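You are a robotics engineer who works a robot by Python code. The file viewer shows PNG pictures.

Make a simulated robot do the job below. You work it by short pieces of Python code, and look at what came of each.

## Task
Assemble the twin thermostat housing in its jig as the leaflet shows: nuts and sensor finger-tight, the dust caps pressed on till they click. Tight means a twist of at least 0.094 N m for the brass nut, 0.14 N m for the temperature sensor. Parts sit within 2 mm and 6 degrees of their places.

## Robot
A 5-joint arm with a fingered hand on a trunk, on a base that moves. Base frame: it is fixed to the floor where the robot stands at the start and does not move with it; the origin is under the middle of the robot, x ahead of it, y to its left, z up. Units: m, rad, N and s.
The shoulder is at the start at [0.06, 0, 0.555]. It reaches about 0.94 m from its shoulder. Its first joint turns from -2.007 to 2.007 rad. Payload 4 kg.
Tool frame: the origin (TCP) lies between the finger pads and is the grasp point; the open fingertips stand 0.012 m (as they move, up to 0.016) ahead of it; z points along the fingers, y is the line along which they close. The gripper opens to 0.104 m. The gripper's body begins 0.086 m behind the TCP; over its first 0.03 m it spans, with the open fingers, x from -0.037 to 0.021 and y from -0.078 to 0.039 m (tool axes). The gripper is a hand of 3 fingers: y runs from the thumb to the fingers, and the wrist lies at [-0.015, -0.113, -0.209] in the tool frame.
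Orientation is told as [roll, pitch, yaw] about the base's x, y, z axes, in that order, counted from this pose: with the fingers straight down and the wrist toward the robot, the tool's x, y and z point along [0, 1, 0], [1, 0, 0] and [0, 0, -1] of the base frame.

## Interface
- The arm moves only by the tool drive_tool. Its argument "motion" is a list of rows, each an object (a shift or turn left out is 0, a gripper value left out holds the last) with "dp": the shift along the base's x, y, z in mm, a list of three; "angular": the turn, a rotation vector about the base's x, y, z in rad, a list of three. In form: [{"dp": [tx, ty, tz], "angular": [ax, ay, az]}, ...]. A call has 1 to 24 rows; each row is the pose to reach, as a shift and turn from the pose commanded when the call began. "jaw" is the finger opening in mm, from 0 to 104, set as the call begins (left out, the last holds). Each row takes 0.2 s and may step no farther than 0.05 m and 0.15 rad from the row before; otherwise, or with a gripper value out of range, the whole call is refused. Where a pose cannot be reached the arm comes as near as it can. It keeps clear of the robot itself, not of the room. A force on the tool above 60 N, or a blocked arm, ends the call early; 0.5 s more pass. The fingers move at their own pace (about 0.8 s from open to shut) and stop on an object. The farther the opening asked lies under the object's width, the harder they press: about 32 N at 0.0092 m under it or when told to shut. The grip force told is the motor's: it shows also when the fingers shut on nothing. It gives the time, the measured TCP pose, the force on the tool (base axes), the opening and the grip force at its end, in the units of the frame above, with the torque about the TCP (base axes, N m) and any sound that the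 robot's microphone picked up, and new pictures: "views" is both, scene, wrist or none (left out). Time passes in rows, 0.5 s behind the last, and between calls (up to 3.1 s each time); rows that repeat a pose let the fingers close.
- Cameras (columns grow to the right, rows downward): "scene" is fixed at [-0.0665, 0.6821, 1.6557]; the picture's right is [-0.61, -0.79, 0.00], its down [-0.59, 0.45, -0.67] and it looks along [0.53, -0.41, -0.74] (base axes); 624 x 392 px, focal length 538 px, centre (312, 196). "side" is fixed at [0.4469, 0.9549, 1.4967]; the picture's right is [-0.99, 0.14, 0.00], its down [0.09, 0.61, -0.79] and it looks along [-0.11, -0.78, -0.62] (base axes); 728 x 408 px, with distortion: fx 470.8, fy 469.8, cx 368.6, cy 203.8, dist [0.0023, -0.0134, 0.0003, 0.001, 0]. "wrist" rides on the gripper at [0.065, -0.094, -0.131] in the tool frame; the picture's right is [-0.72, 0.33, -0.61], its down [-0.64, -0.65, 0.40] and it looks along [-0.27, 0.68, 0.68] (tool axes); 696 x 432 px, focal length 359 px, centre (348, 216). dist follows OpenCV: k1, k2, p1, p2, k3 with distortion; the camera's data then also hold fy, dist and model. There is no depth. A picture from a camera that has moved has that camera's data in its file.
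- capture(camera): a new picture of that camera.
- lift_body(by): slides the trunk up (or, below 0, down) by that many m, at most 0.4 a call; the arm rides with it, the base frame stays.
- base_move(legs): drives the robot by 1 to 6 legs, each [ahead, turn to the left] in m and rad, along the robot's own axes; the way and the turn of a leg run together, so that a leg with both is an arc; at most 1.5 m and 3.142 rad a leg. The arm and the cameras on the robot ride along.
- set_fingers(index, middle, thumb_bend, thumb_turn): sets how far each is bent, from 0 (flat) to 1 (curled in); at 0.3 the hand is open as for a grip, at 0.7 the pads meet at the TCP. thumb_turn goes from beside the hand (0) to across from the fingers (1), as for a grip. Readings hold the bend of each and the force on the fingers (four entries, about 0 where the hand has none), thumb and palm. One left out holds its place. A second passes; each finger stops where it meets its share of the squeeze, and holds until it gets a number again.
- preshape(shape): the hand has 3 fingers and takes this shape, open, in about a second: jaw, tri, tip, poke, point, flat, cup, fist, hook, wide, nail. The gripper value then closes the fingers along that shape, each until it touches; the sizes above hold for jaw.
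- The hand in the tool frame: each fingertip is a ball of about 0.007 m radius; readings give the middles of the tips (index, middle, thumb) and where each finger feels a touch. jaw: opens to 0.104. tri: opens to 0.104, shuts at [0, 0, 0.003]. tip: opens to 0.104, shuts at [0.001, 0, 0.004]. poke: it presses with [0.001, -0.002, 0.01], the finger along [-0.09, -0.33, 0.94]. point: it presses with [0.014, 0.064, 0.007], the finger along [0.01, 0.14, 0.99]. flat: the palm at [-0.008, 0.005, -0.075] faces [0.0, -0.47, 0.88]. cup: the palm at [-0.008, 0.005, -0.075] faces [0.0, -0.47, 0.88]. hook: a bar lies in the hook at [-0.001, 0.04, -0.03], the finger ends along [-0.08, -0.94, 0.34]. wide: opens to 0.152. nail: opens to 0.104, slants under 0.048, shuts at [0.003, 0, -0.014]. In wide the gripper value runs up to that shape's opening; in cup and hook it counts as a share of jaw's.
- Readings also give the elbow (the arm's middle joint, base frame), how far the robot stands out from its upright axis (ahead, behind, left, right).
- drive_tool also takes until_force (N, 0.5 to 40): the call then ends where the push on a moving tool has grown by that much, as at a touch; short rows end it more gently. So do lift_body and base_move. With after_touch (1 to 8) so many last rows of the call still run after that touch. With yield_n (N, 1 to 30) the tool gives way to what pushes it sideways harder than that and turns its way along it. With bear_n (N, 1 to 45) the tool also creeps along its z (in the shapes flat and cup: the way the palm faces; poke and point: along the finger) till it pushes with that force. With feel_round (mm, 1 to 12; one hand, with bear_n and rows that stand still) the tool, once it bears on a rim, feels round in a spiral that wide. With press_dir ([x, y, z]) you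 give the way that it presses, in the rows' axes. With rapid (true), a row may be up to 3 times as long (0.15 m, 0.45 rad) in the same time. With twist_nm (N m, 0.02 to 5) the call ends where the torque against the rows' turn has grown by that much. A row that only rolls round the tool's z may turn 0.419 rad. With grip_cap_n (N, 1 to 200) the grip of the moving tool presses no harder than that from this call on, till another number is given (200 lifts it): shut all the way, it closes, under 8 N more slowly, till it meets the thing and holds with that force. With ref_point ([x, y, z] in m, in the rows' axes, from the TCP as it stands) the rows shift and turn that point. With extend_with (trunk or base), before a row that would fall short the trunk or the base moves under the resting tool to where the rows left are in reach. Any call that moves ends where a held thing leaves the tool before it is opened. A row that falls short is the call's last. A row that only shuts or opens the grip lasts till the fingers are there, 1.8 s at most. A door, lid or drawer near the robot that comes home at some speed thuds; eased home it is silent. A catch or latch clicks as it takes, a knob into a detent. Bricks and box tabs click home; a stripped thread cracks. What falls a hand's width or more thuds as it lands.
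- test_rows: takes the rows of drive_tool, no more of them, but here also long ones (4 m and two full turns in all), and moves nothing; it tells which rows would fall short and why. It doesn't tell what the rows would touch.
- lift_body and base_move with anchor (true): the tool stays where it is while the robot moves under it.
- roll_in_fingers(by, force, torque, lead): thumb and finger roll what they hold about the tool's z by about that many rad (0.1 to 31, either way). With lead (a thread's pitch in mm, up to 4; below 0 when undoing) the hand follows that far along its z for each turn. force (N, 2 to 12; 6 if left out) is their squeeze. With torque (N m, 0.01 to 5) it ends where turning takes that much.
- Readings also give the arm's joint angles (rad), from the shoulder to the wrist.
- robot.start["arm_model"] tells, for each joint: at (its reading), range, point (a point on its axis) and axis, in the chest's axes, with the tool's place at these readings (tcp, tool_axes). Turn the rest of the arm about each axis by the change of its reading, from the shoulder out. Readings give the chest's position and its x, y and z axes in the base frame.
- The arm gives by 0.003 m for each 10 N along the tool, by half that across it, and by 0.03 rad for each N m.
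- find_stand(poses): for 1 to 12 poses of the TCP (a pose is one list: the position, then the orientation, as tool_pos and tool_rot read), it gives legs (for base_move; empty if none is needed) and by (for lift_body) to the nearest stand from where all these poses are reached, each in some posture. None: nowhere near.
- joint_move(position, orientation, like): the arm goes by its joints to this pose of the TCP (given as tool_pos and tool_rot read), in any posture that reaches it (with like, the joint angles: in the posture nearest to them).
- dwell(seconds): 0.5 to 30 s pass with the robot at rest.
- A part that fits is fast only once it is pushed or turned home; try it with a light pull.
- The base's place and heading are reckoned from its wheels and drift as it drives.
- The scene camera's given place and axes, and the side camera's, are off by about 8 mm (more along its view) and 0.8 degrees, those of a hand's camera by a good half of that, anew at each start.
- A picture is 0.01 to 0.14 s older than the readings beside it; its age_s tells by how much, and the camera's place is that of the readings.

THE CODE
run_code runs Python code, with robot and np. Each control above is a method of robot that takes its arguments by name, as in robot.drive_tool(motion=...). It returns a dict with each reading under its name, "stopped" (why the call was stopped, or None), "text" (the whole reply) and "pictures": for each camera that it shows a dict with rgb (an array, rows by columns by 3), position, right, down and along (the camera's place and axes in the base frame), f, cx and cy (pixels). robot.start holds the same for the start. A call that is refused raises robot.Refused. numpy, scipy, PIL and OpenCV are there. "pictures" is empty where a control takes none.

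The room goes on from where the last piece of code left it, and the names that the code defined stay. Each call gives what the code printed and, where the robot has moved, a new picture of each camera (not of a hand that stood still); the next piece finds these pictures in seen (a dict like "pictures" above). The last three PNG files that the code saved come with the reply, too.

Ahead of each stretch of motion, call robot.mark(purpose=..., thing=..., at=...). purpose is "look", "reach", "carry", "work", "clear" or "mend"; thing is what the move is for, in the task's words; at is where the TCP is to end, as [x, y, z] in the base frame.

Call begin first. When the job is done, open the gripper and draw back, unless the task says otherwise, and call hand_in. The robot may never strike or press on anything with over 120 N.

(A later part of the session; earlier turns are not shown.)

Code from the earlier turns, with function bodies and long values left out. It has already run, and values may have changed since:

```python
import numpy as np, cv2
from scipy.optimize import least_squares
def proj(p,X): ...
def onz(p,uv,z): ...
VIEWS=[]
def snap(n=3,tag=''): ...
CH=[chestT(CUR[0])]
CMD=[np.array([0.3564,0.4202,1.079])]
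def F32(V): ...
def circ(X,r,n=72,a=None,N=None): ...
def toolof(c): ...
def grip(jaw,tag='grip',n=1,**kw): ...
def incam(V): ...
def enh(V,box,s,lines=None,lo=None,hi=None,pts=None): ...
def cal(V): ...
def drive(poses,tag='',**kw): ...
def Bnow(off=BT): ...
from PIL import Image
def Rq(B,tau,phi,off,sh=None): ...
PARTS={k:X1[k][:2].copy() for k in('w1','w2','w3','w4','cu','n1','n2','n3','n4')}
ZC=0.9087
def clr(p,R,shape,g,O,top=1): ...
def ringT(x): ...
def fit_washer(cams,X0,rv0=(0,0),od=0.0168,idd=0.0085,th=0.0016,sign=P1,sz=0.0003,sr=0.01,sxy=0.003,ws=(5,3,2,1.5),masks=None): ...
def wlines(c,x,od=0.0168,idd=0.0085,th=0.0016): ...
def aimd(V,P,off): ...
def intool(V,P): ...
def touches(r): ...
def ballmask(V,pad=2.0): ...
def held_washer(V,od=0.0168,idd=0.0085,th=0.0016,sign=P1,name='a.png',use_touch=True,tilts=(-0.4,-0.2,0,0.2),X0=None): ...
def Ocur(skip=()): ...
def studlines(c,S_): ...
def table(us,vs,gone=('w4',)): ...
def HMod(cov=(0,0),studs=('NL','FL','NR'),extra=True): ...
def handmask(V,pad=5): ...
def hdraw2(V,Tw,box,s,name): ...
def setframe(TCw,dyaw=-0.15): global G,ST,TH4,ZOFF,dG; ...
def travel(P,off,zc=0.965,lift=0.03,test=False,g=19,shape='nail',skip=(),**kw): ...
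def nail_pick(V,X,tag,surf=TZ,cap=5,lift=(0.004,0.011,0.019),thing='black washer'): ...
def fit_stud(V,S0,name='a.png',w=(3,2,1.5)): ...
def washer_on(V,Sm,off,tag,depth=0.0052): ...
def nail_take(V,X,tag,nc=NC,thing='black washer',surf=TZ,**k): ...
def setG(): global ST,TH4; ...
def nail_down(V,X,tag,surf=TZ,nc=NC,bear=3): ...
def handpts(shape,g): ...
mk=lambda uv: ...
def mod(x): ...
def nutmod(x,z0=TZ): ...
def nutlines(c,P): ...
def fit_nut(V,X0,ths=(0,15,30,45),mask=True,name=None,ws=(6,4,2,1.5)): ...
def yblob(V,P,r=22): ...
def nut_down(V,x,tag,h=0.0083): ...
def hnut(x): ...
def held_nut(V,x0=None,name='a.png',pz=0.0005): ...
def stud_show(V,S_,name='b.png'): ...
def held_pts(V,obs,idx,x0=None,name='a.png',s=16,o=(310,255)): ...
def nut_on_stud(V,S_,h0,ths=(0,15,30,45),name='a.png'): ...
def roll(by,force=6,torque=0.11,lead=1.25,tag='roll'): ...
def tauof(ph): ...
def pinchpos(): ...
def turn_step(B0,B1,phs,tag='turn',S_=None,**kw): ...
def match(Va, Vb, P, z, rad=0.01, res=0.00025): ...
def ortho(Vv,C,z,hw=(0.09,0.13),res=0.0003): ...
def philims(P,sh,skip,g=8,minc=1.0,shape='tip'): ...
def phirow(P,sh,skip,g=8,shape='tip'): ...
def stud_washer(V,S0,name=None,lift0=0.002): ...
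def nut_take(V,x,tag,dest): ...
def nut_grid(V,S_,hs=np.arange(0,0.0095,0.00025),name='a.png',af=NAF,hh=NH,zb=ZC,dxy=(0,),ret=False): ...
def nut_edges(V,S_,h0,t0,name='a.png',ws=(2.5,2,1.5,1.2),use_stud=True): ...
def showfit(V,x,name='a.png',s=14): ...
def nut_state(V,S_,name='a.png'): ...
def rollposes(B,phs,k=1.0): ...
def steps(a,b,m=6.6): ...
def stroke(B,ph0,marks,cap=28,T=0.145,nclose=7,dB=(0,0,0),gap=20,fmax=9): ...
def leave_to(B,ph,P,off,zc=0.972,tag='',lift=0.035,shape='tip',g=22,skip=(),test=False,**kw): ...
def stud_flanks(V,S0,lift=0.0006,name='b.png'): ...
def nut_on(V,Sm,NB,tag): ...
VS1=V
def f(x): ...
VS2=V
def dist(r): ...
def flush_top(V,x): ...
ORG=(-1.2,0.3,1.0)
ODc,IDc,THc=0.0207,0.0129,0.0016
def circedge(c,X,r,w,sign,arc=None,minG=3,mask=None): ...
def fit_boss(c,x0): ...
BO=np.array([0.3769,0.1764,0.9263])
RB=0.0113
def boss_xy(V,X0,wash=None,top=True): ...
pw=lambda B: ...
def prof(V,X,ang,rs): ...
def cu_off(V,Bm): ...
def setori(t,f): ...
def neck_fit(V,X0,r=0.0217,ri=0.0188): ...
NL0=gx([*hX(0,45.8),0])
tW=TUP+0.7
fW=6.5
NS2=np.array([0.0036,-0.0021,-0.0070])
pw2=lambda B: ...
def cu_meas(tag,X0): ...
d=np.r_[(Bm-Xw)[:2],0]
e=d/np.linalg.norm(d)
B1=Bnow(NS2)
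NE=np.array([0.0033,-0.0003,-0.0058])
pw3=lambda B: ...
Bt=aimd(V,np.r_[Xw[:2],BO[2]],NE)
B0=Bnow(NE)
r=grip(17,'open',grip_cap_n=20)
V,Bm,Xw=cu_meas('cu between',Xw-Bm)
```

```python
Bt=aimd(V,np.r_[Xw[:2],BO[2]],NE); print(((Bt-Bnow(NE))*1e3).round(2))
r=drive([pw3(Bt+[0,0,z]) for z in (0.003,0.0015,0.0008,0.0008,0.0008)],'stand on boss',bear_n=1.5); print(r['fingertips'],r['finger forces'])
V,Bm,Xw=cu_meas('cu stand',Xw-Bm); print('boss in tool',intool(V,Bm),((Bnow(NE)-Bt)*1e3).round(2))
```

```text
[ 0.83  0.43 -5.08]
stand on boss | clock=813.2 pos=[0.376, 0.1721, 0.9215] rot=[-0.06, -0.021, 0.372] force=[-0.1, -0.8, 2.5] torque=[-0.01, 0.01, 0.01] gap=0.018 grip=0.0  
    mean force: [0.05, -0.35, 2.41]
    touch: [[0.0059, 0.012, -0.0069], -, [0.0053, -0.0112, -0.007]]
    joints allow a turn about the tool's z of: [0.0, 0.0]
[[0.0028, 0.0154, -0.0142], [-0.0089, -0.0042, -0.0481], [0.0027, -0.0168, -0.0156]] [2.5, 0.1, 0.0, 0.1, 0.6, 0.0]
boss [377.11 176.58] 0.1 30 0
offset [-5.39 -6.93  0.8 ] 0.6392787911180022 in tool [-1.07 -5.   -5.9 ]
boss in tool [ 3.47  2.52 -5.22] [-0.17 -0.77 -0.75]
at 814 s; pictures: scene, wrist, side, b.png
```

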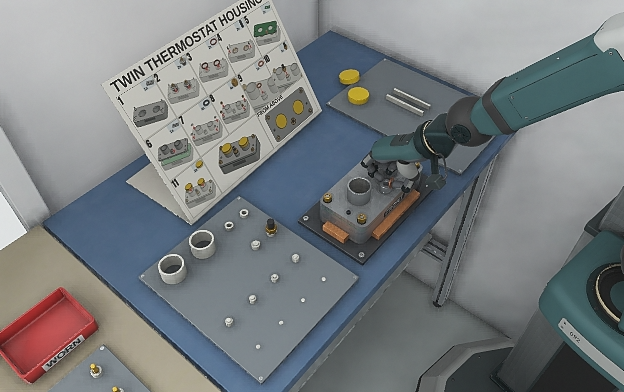

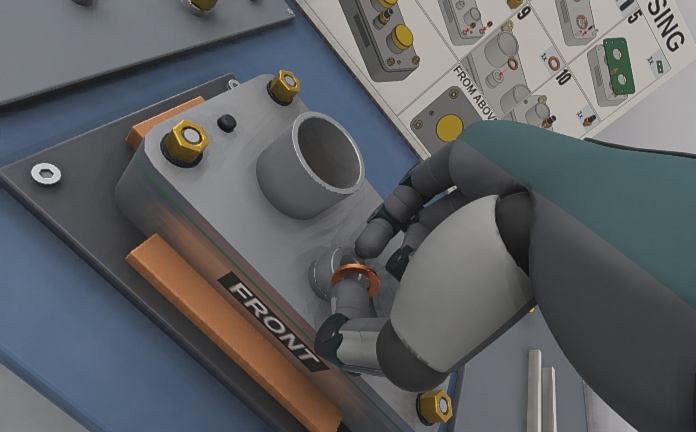

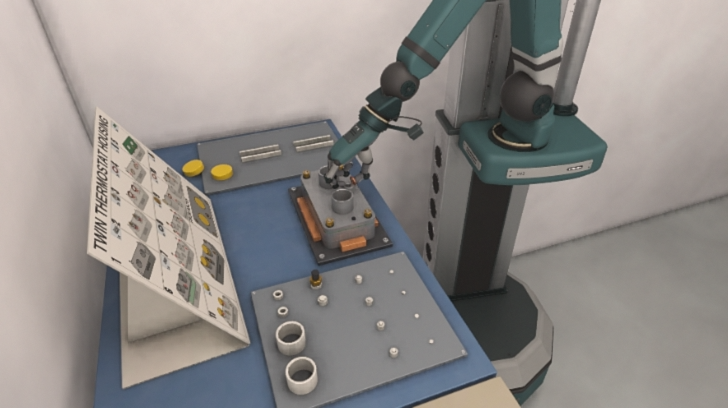

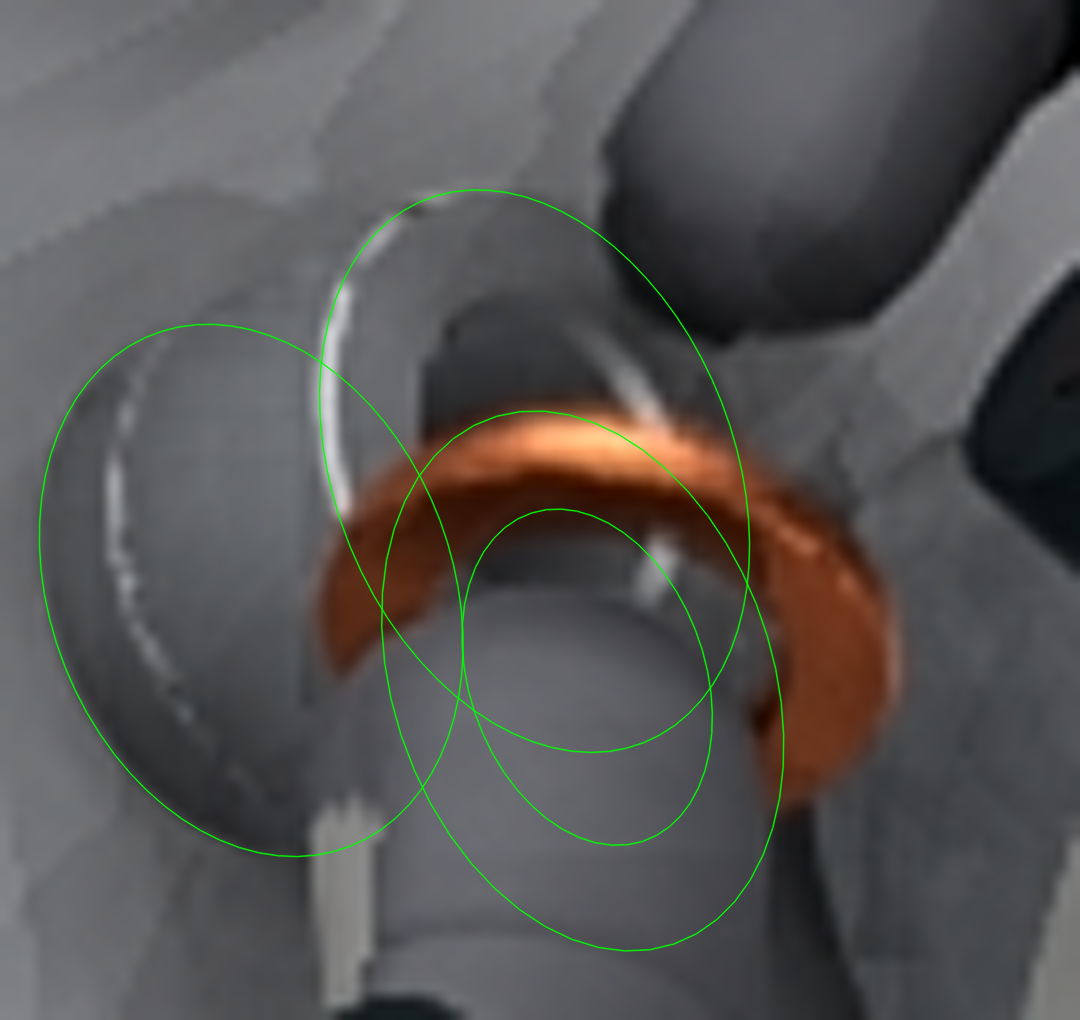

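```python
V=snap(6,'cu tipped'); V['ch']=CH[0]; ci=incam(V); c=cal(V)
im=F32(V); om=(im[...,0]-im[...,2]>22)&(im[...,0]>1.5*im[...,2]); 
from scipy import ndimage as ndi
sub=np.zeros_like(om); sub[250:310,325:390]=om[250:310,325:390]
score=np.clip((im[...,0]-im[...,2])/(im[...,0]+im[...,2]+10)*3,0,1)
tips=np.array(V['r']['fingertips']); tb=proj(ci,tips[2]).ravel()
def ringmask(x,sh=(250,310,325,390),s=3):
    t,R=ringT(x); a=np.linspace(0,2*np.pi,60); M=np.zeros(((sh[1]-sh[0])*s,(sh[3]-sh[2])*s),np.uint8)
    import cv2
    P=[proj(ci,t+np.c_[r*np.cos(a),r*np.sin(a),0*a+z]@R.T) for r in (ODc/2,IDc/2) for z in (-THc/2,THc/2)]; P=[np.round((p-[sh[2],sh[0]])*s*16-8).astype(np.int32) for p in P]
    for i in range(len(a)-1): cv2.fillConvexPoly(M,cv2.convexHull(np.array([p[j] for p in P for j in (i,i+1)])),255,cv2.LINE_AA,4)
    return M.reshape(sh[1]-sh[0],s,sh[3]-sh[2],s).mean((1,3))/255
yy,xx=np.mgrid[250:310,325:390]; vis=~((np.hypot(xx+.5-351.5,yy+.5-294)<18.5)|((yy>294)&(xx<370)))
T_=score[250:310,325:390]
res=[]
for tx in (-1.3,-0.9,0.9,1.3):
  for z0 in (-0.010,-0.014):
    f=lambda x:np.r_[((ringmask(x)-T_)[vis]),(x[2]+0.012)/0.01]
    so=least_squares(f,[0.003,-0.006,z0,tx,0],x_scale=[1e-3,1e-3,1e-3,0.1,0.1],diff_step=None,jac=lambda x:np.stack([(f(x+d)-f(x-d))/(2*d.sum()) for d in np.diag([2e-4,2e-4,2e-4,0.02,0.02])],1),max_nfev=40); res.append((so.cost,so.x)); print(round(so.cost,1),(so.x[:3]*1e3).round(1),np.degrees(so.x[3:]).round(1))
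xt=min(res,key=lambda a:a[0])[1]
Image.fromarray(enh(V,(305,235,395,315),12,lo=20,hi=200,lines=wlines(ci,xt,ODc,IDc,THc)+wlines(ci,xt,ODc,IDc,-THc))).save('a.png')
a=robot.capture(camera='scene')['pictures']['scene']['rgb']; b=robot.capture(camera='side')['pictures']['side']['rgb']
Image.fromarray(np.hstack([np.array(Image.fromarray(a[160:210,360:410]).resize((700,700),Image.BICUBIC)),np.array(Image.fromarray(b[158:208,325:375]).resize((700,700),Image.BICUBIC))])).save('b.png')
```

```text
8.6 [  1.4  -5.9 -11. ] [-75.7   2.7]
8.7 [  1.7  -6.4 -11.6] [-75.6   3.1]
8.6 [  1.4  -5.9 -11. ] [-75.6   2.8]
8.8 [  1.7  -6.5 -11.7] [-75.4   3.3]
216.1 [-1.  -3.7 -5.1] [21.7 -9.7]
17.2 [-1.  -2.2 -7. ] [101.5  -0.4]
8.6 [  1.3  -5.8 -10.9] [104.1  -3.6]
8.6 [  1.3  -5.9 -11. ] [103.7  -3.6]
at 814 s; pictures: a.png, b.png
```

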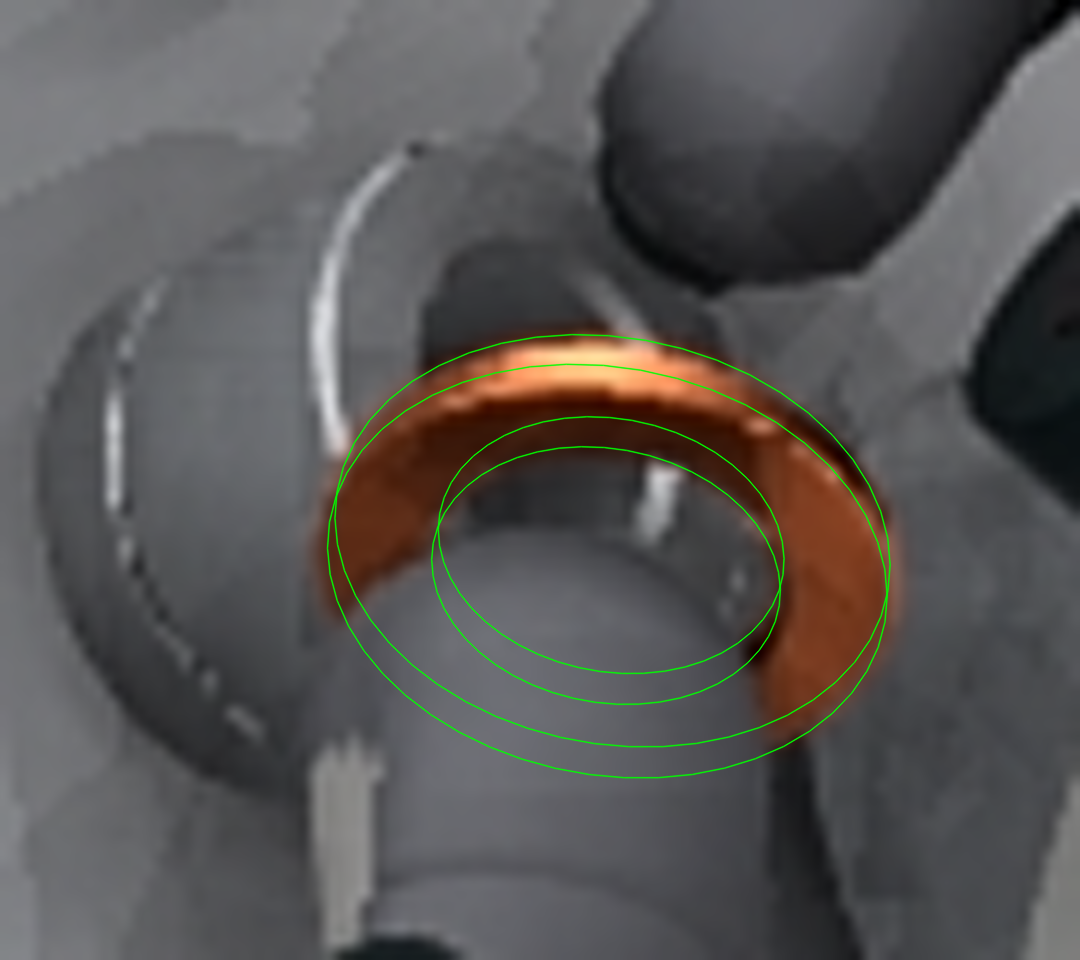

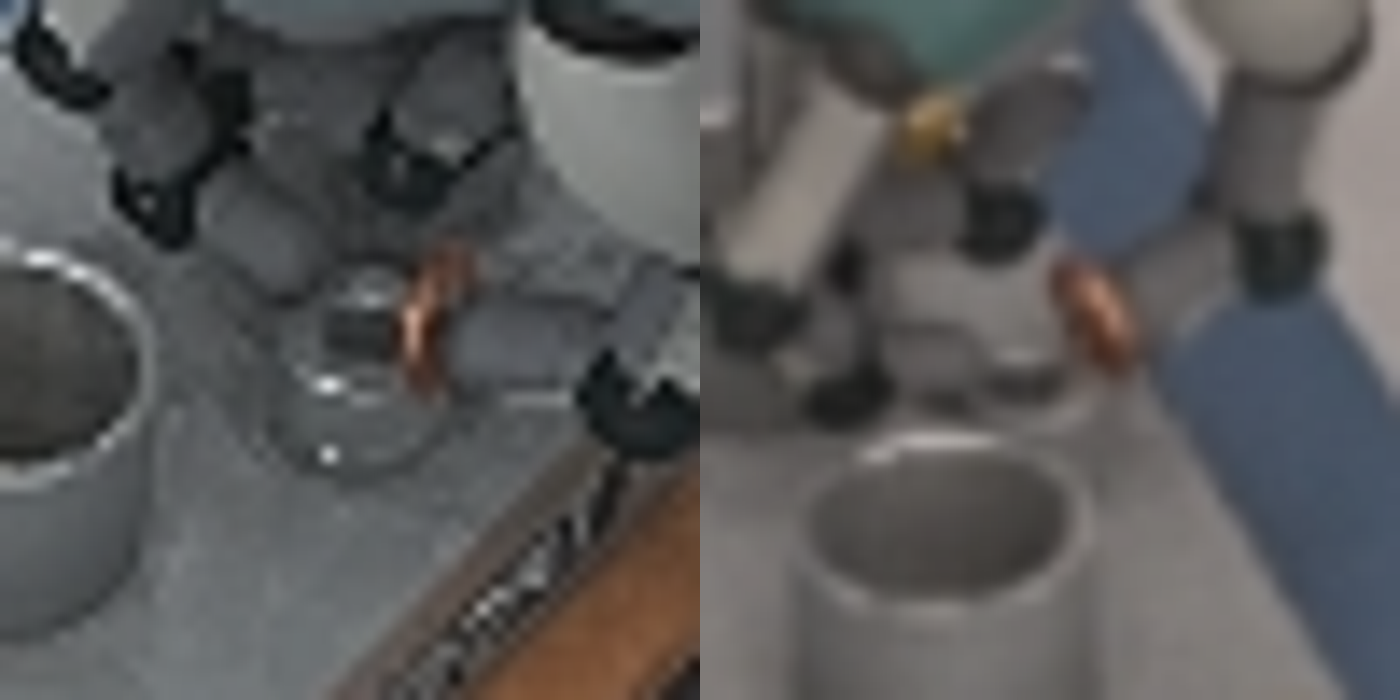

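```python
robot.mark(purpose='mend',thing='copper washer (let it tip back onto the boss)',at=[float(v) for v in CMD[0]+[0,0,0.003]])
B0=Bnow(NE); ey=np.r_[CMD[1][:2,1],0]; ey/=np.linalg.norm(ey)
r=drive([pw3(B0+ey*s*1e-3+[0,0,z*1e-3]) for z,s in ((0.3,0.05),(0.6,0.1),(0.9,0.15),(1.15,0.25),(1.4,0.35),(1.65,0.45),(1.9,0.55),(2.2,0.65),(2.6,0.75),(3.2,0.8))],'tip back'); print(r['fingertips'],r['finger forces'])
V,Bm,Xw=cu_meas('cu back',np.array([-0.003,-0.001])); print('boss in tool',intool(V,Bm))
```

```text
tip back | clock=816.0 pos=[0.3767, 0.1711, 0.9224] rot=[-0.06, -0.02, 0.372] force=[0.0, -0.2, -0.1] torque=[-0.02, 0.02, 0.0] gap=0.0166 grip=0.0  
    joints allow a turn about the tool's z of: [0.0, 0.0]
[[0.0033, 0.0153, -0.0126], [-0.0085, -0.004, -0.0469], [0.0037, -0.0165, -0.0155]] [0.0, 0.0, 0.1, 0.1, 0.0, 0.0]
boss [377.21 176.59] 0.14 30 0
offset [-2.55 -1.24  0.8 ] 0.10886013680601536 in tool [ 3.96 -0.83 -3.81]
boss in tool [ 4.25  1.99 -2.97]
at 816 s; pictures: scene, wrist, side, b.png
```

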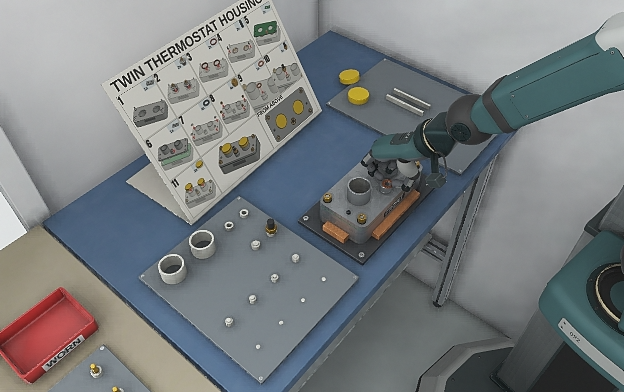

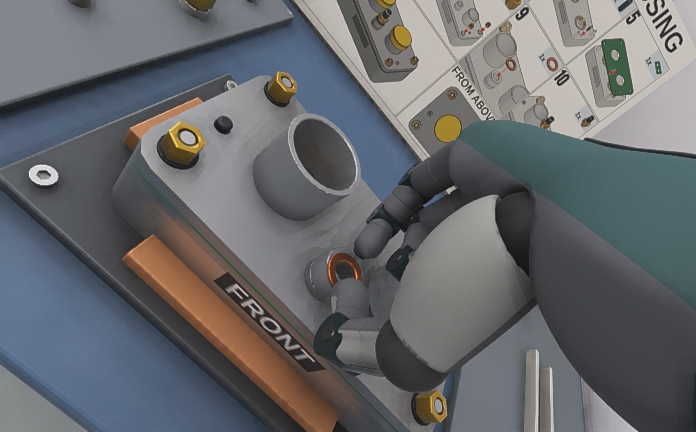

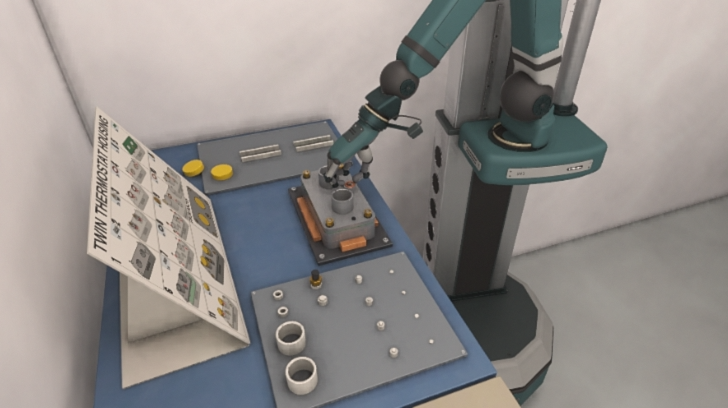

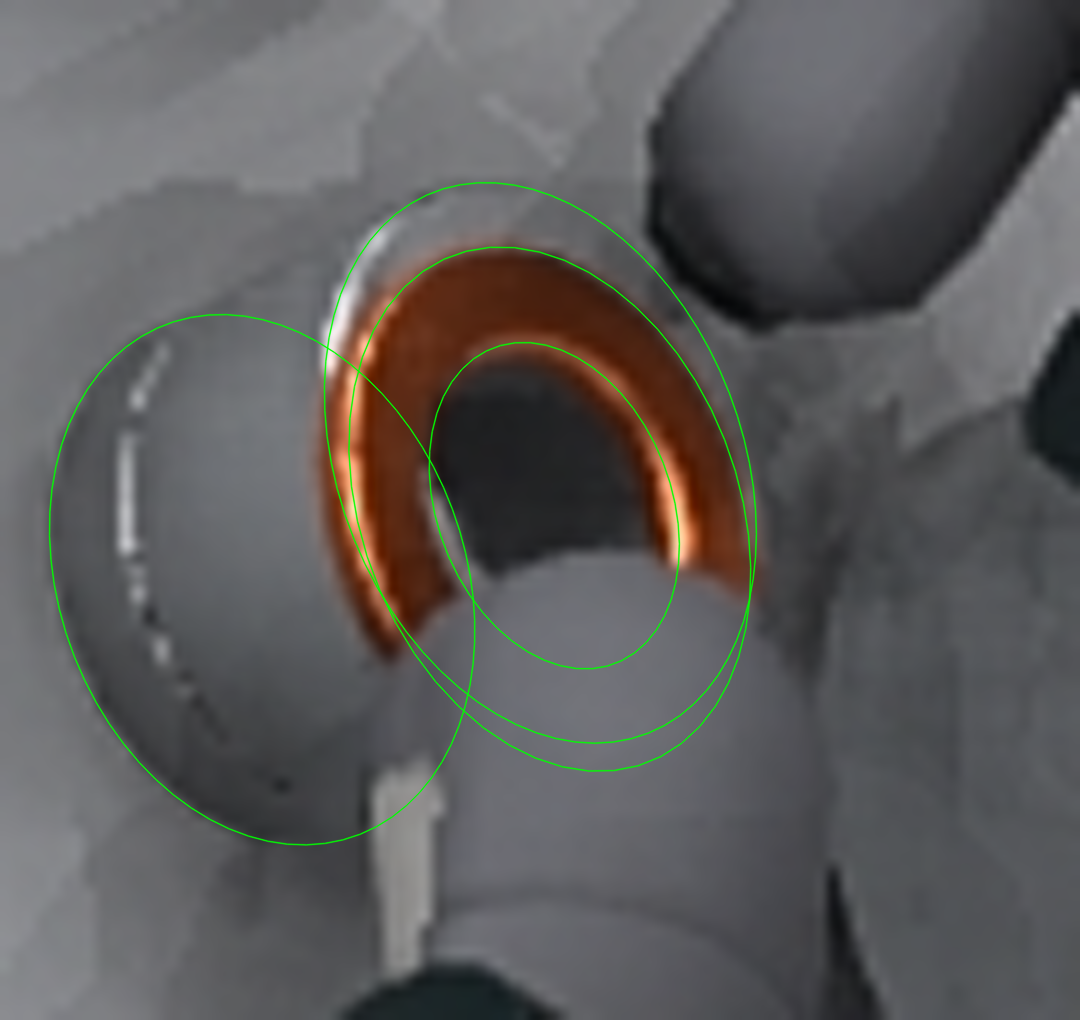

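```python
robot.mark(purpose='mend',thing='copper washer (centre it on the boss)',at=[float(v) for v in CMD[0]+[0.003,0.001,-0.002]])
B0=Bnow(NE)
r=drive([pw3(B0-ey*s*1e-3+[0,0,z*1e-3]) for z,s in ((0.5,0.4),(0.5,0.8),(0.5,0.8))],'open wider',jaw=24); print(r['fingertips'],r['finger forces'])
V,Bm,Xw=cu_meas('cu between2',Xw-Bm); print('boss in tool',intool(V,Bm)); x,m=neck_fit(V,NL0); print('tool-neck',((toolof(cal(V))[0]-x)*1e3).round(2))
for Vi in VIEWS[-5:-1]:
    x,m=neck_fit(Vi,NL0); print(Vi['tag'],'tool-neck',((toolof(cal(Vi))[0]-x)*1e3).round(2),toolof(cal(Vi))[0].round(4))
```

```text
open wider | clock=817.0 pos=[0.3755, 0.1715, 0.924] rot=[-0.06, -0.02, 0.374] force=[0.2, -0.1, -0.2] torque=[0.02, -0.03, 0.02] gap=0.0242 grip=0.1  
    joints allow a turn about the tool's z of: [0.0, 0.0]
[[0.0022, 0.0191, -0.0143], [-0.0085, -0.004, -0.0469], [0.0024, -0.0201, -0.0153]] [0.0, 0.0, 0.0, 0.1, 0.0, 0.0]
boss [376.38 176.11] 0.1 30 0
offset [-2.57 -1.2   0.8 ] 0.10432808648364755 in tool [ 3.24 -0.35 -3.87]
boss in tool [ 3.48  2.47 -3.03]
tool-neck [-15.34 -55.72 -17.61]
cu between tool-neck [-16.3  -56.17 -15.69] [0.3748 0.1719 0.9258]
cu stand tool-neck [-15.42 -55.88 -19.74] [0.3762 0.1722 0.9213]
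cu tipped tool-neck [-15.26 -55.79 -19.69] [0.3763 0.1722 0.9214]
cu back tool-neck [-14.78 -56.19 -17.52] [0.377  0.1718 0.9236]
at 817 s; pictures: scene, wrist, side, b.png
```

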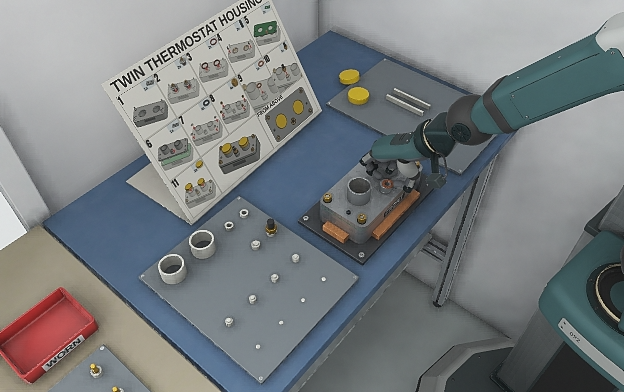

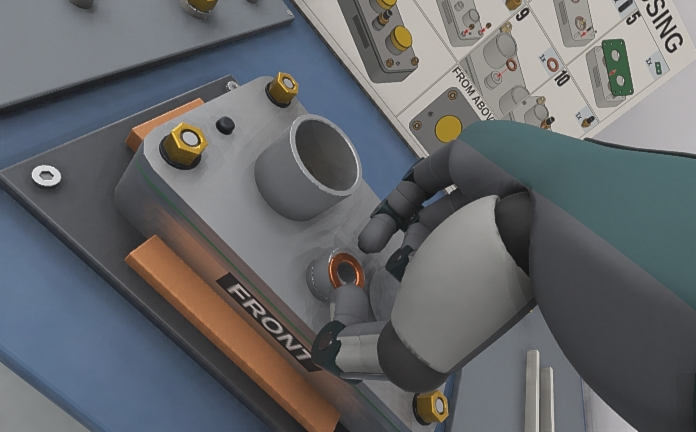

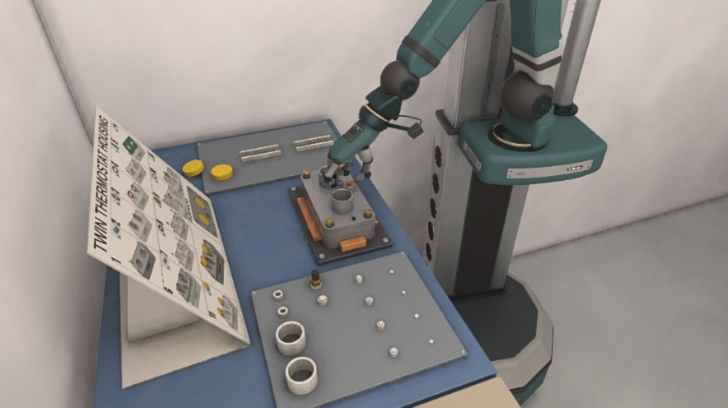

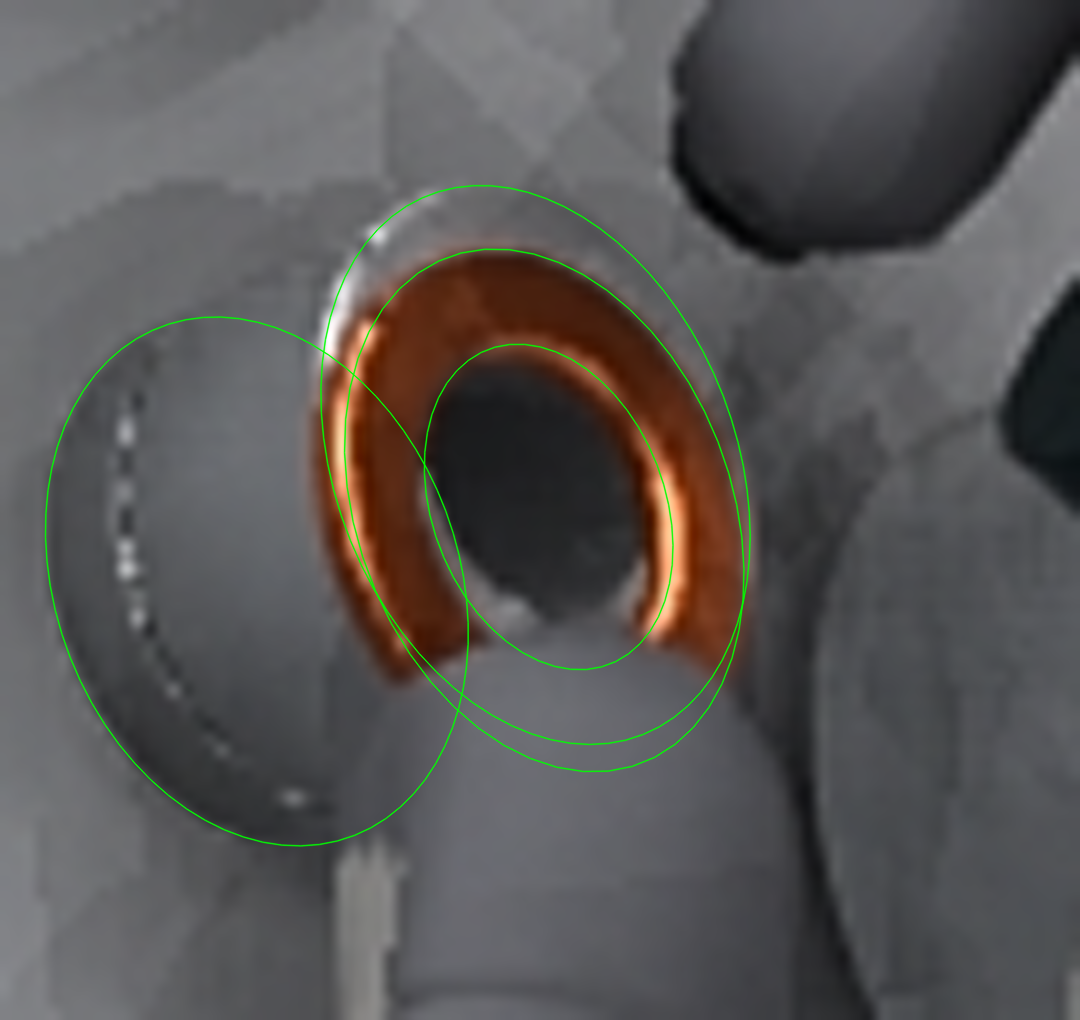

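```python
B0=Bnow(NE); d=np.r_[(Bm-Xw)[:2],0]; e=d/np.linalg.norm(d); print(e,ey)
r=drive([pw3(B0+ey*s*1e-3+[0,0,z*1e-3]) for z,s in ((-1.4,0),(-2.3,0),(-2.3,0.7),(-2.3,1.8),(-2.3,3.0),(-2.3,4.0),(-2.3,4.8))],'push cu',until_force=3); print(r['fingertips'],r['finger forces'])
V,Bm,Xw=cu_meas('cu pushed',-d*0.5); print('boss in tool',intool(V,Bm)); x,m=neck_fit(V,NL0); print('tool-neck',((toolof(cal(V))[0]-x)*1e3).round(2))
```

```text
[0.906  0.4232 0.    ] [0.9285 0.3713 0.    ]
push cu | clock=818.6 pos=[0.3808, 0.1733, 0.9215] rot=[-0.06, -0.02, 0.374] force=[-0.4, -0.1, 1.8] torque=[-0.01, 0.03, 0.01] gap=0.0244 grip=0.0  
    touch: [-, -, [0.0035, -0.0132, -0.0075]]
    joints allow a turn about the tool's z of: [0.0, 0.0]
[[0.0022, 0.0191, -0.0143], [-0.0085, -0.004, -0.0469], [0.0024, -0.0201, -0.0153]] [0.0, 0.1, 0.0, 0.1, 1.5, 0.0]
boss [376.55 176.92] 0.1 30 0
offset [-2.09 -1.44  0.8 ] 0.11756971854345011 in tool [ 3.14 -4.61 -5.62]
boss in tool [ 3.78 -2.16 -4.81]
tool-neck [-11.06 -54.32 -19.03]
at 819 s; pictures: scene, wrist, side, b.png
```

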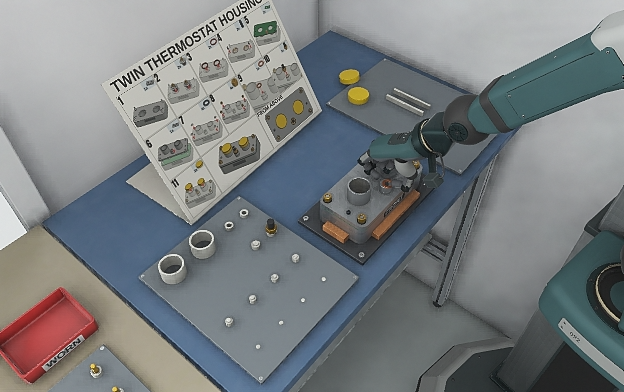

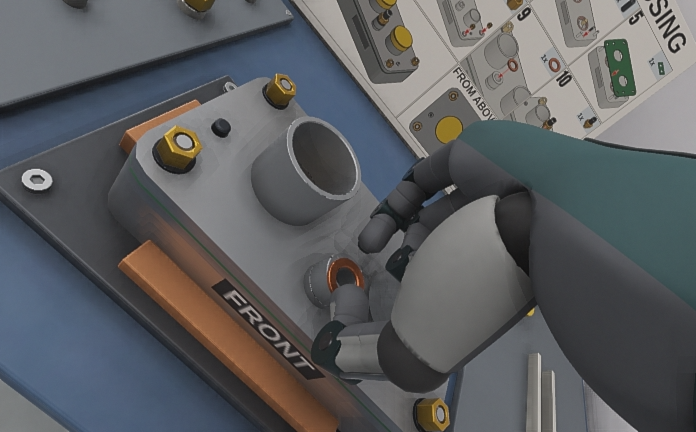

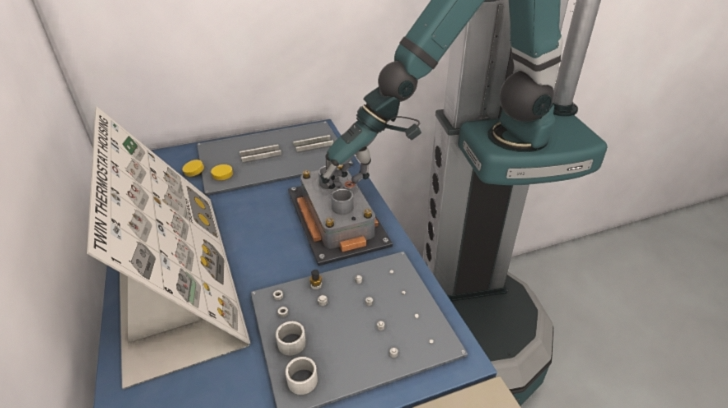

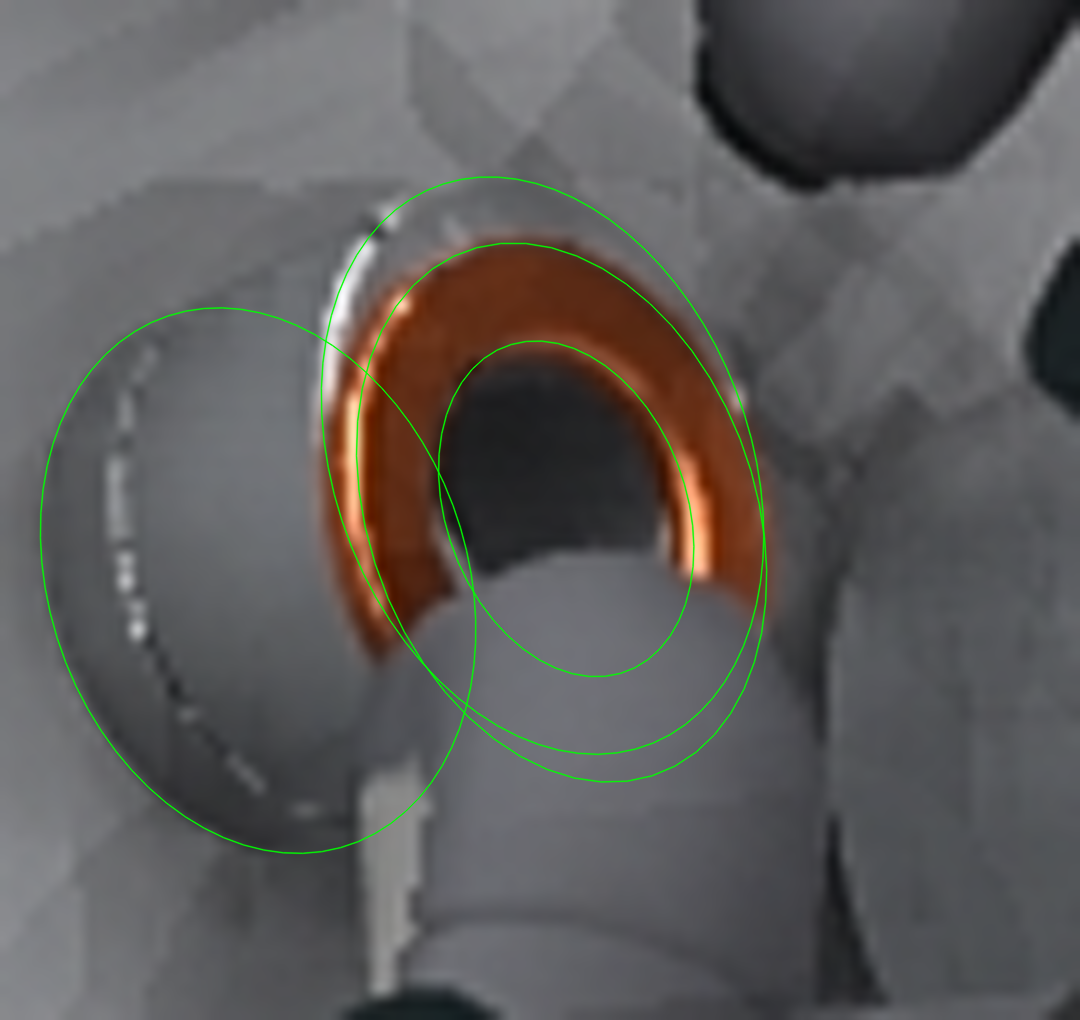

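```python
B0=Bnow(NE); ex=np.array([-ey[1],ey[0],0])
r=drive([pw3(B0+ey*s*1e-3+[0,0,z*1e-3]) for z,s in ((1.5,0),(1.5,-2.0),(1.2,-3.3),(-0.2,-3.3),(-1.05,-3.3),(-1.05,-3.0),(-1.05,-2.0),(-1.05,-1.0),(-1.05,-0.2),(-1.05,0.3))],'push cu'); print(r['fingertips'],r['finger forces'])
V,Bm,Xw=cu_meas('cu pushed2',(Xw-Bm)*0.5); print('boss in tool',intool(V,Bm)); x,m=neck_fit(V,NL0); print('tool-neck',((toolof(cal(V))[0]-x)*1e3).round(2))
```

```text
push cu | clock=821.0 pos=[0.3803, 0.1735, 0.9226] rot=[-0.06, -0.02, 0.374] force=[-0.5, 0.7, 0.9] torque=[0.01, 0.0, -0.02] gap=0.0244 grip=0.1  
    joints allow a turn about the tool's z of: [0.0, 0.0]
[[0.0022, 0.0191, -0.0143], [-0.0085, -0.004, -0.0469], [0.0024, -0.0201, -0.0153]] [0.0, 0.0, 0.0, 0.0, 0.0, 0.0]
boss [376.57 176.76] 0.11 30 0
offset [0.25 0.17 0.8 ] 0.11763636538258027 in tool [ 3.28 -2.47 -5.72]
boss in tool [ 3.25 -2.78 -4.93]
tool-neck [-10.42 -53.75 -19.52]
at 821 s; pictures: scene, wrist, side, b.png
```

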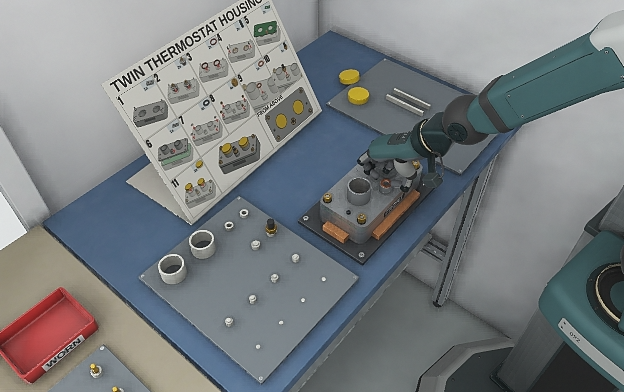

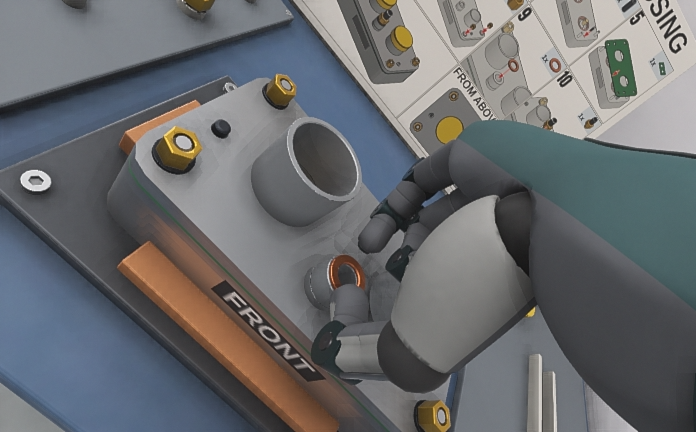

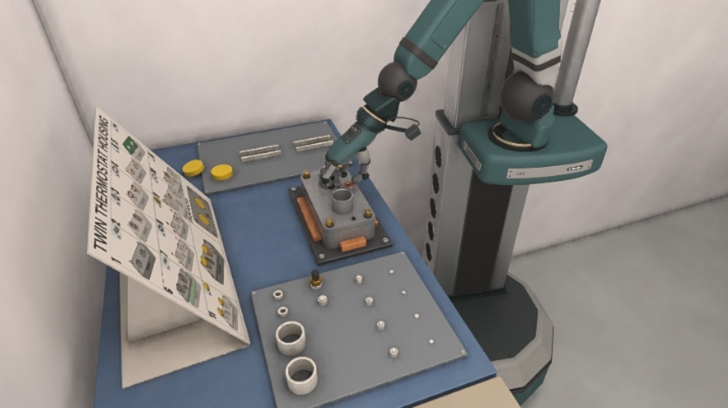

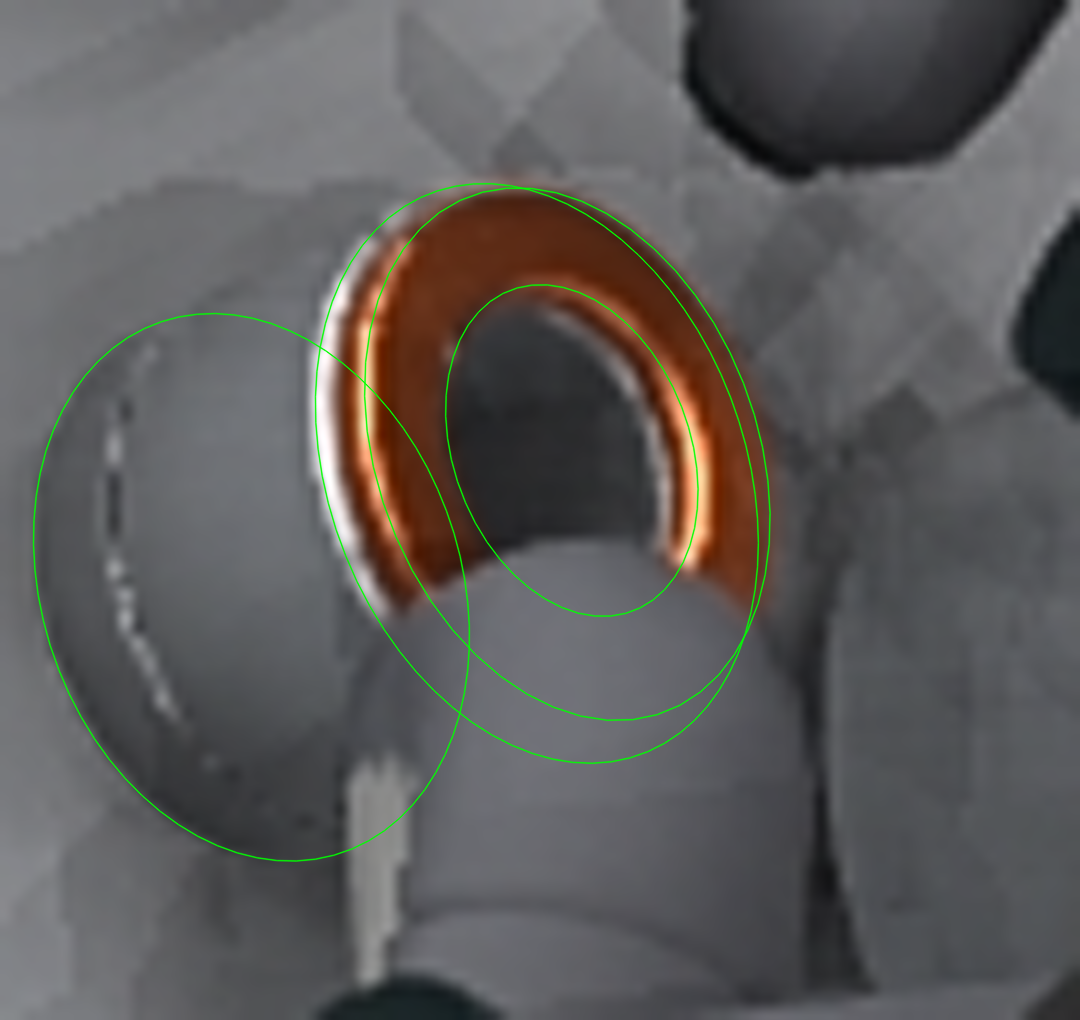

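```python
PARTS['cu']=np.array([0.,0.08])
SX=np.array([0.4523,0.3842,0.877]); cand=[]
for i,Vi in enumerate(VIEWS):
    if i<100: continue
    ci=cal(Vi); d=np.linalg.norm(ci['position']-SX); uv=proj(ci,SX)[0]
    if (SX-ci['position'])@ci['along']>0 and 30<uv[0]<660 and 40<uv[1]<400: cand.append((round(d,3),i,Vi['tag'],uv.round()))
cand.sort(); print(cand[:14]); print(VS1['tag'],VS2['tag'])
ims=[]
for Vi in (VS1,VS2,VIEWS[cand[0][1]],VIEWS[cand[3][1]]):
    ci=cal(Vi); u,v=proj(ci,SX)[0].astype(int); u=np.clip(u,50,645); v=np.clip(v,50,381); ims.append(enh(Vi,(u-50,v-50,u+50,v+50),7,lo=10,hi=220))
Image.fromarray(np.vstack([np.hstack(ims[:2]),np.hstack(ims[2:])])).save('a.png')
Vi=VIEWS[-1]; Image.fromarray(enh(Vi,(440,20,640,150),7,lo=20,hi=220)).save('b.png')
```

```text
[(np.float64(0.165), 194, 'n4 slid', array([353., 388.])), (np.float64(0.168), 195, 'n4 low', array([353., 384.])), (np.float64(0.169), 196, 'n4 up', array([350., 383.])), (np.float64(0.192), 193, 'n4 hover', array([338., 372.])), (np.float64(0.207), 151, 'w1 on', array([160., 129.])), (np.float64(0.207), 152, 'w1 released', array([162., 128.])), (np.float64(0.21), 150, 'w1 on', array([158., 131.])), (np.float64(0.211), 149, 'w1 on', array([159., 132.])), (np.float64(0.215), 161, 'n1 rolled', array([163., 147.])), (np.float64(0.215), 162, 'n1 rolled', array([164., 146.])), (np.float64(0.216), 165, 'n1 turn', array([159., 144.])), (np.float64(0.216), 170, 'n1 turn', array([162., 149.])), (np.float64(0.217), 160, 'n1 rolled', array([161., 150.])), (np.float64(0.217), 164, 'n1 turn', array([205., 112.]))]
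n4 hover n4 low
at 821 s; pictures: a.png, b.png
```

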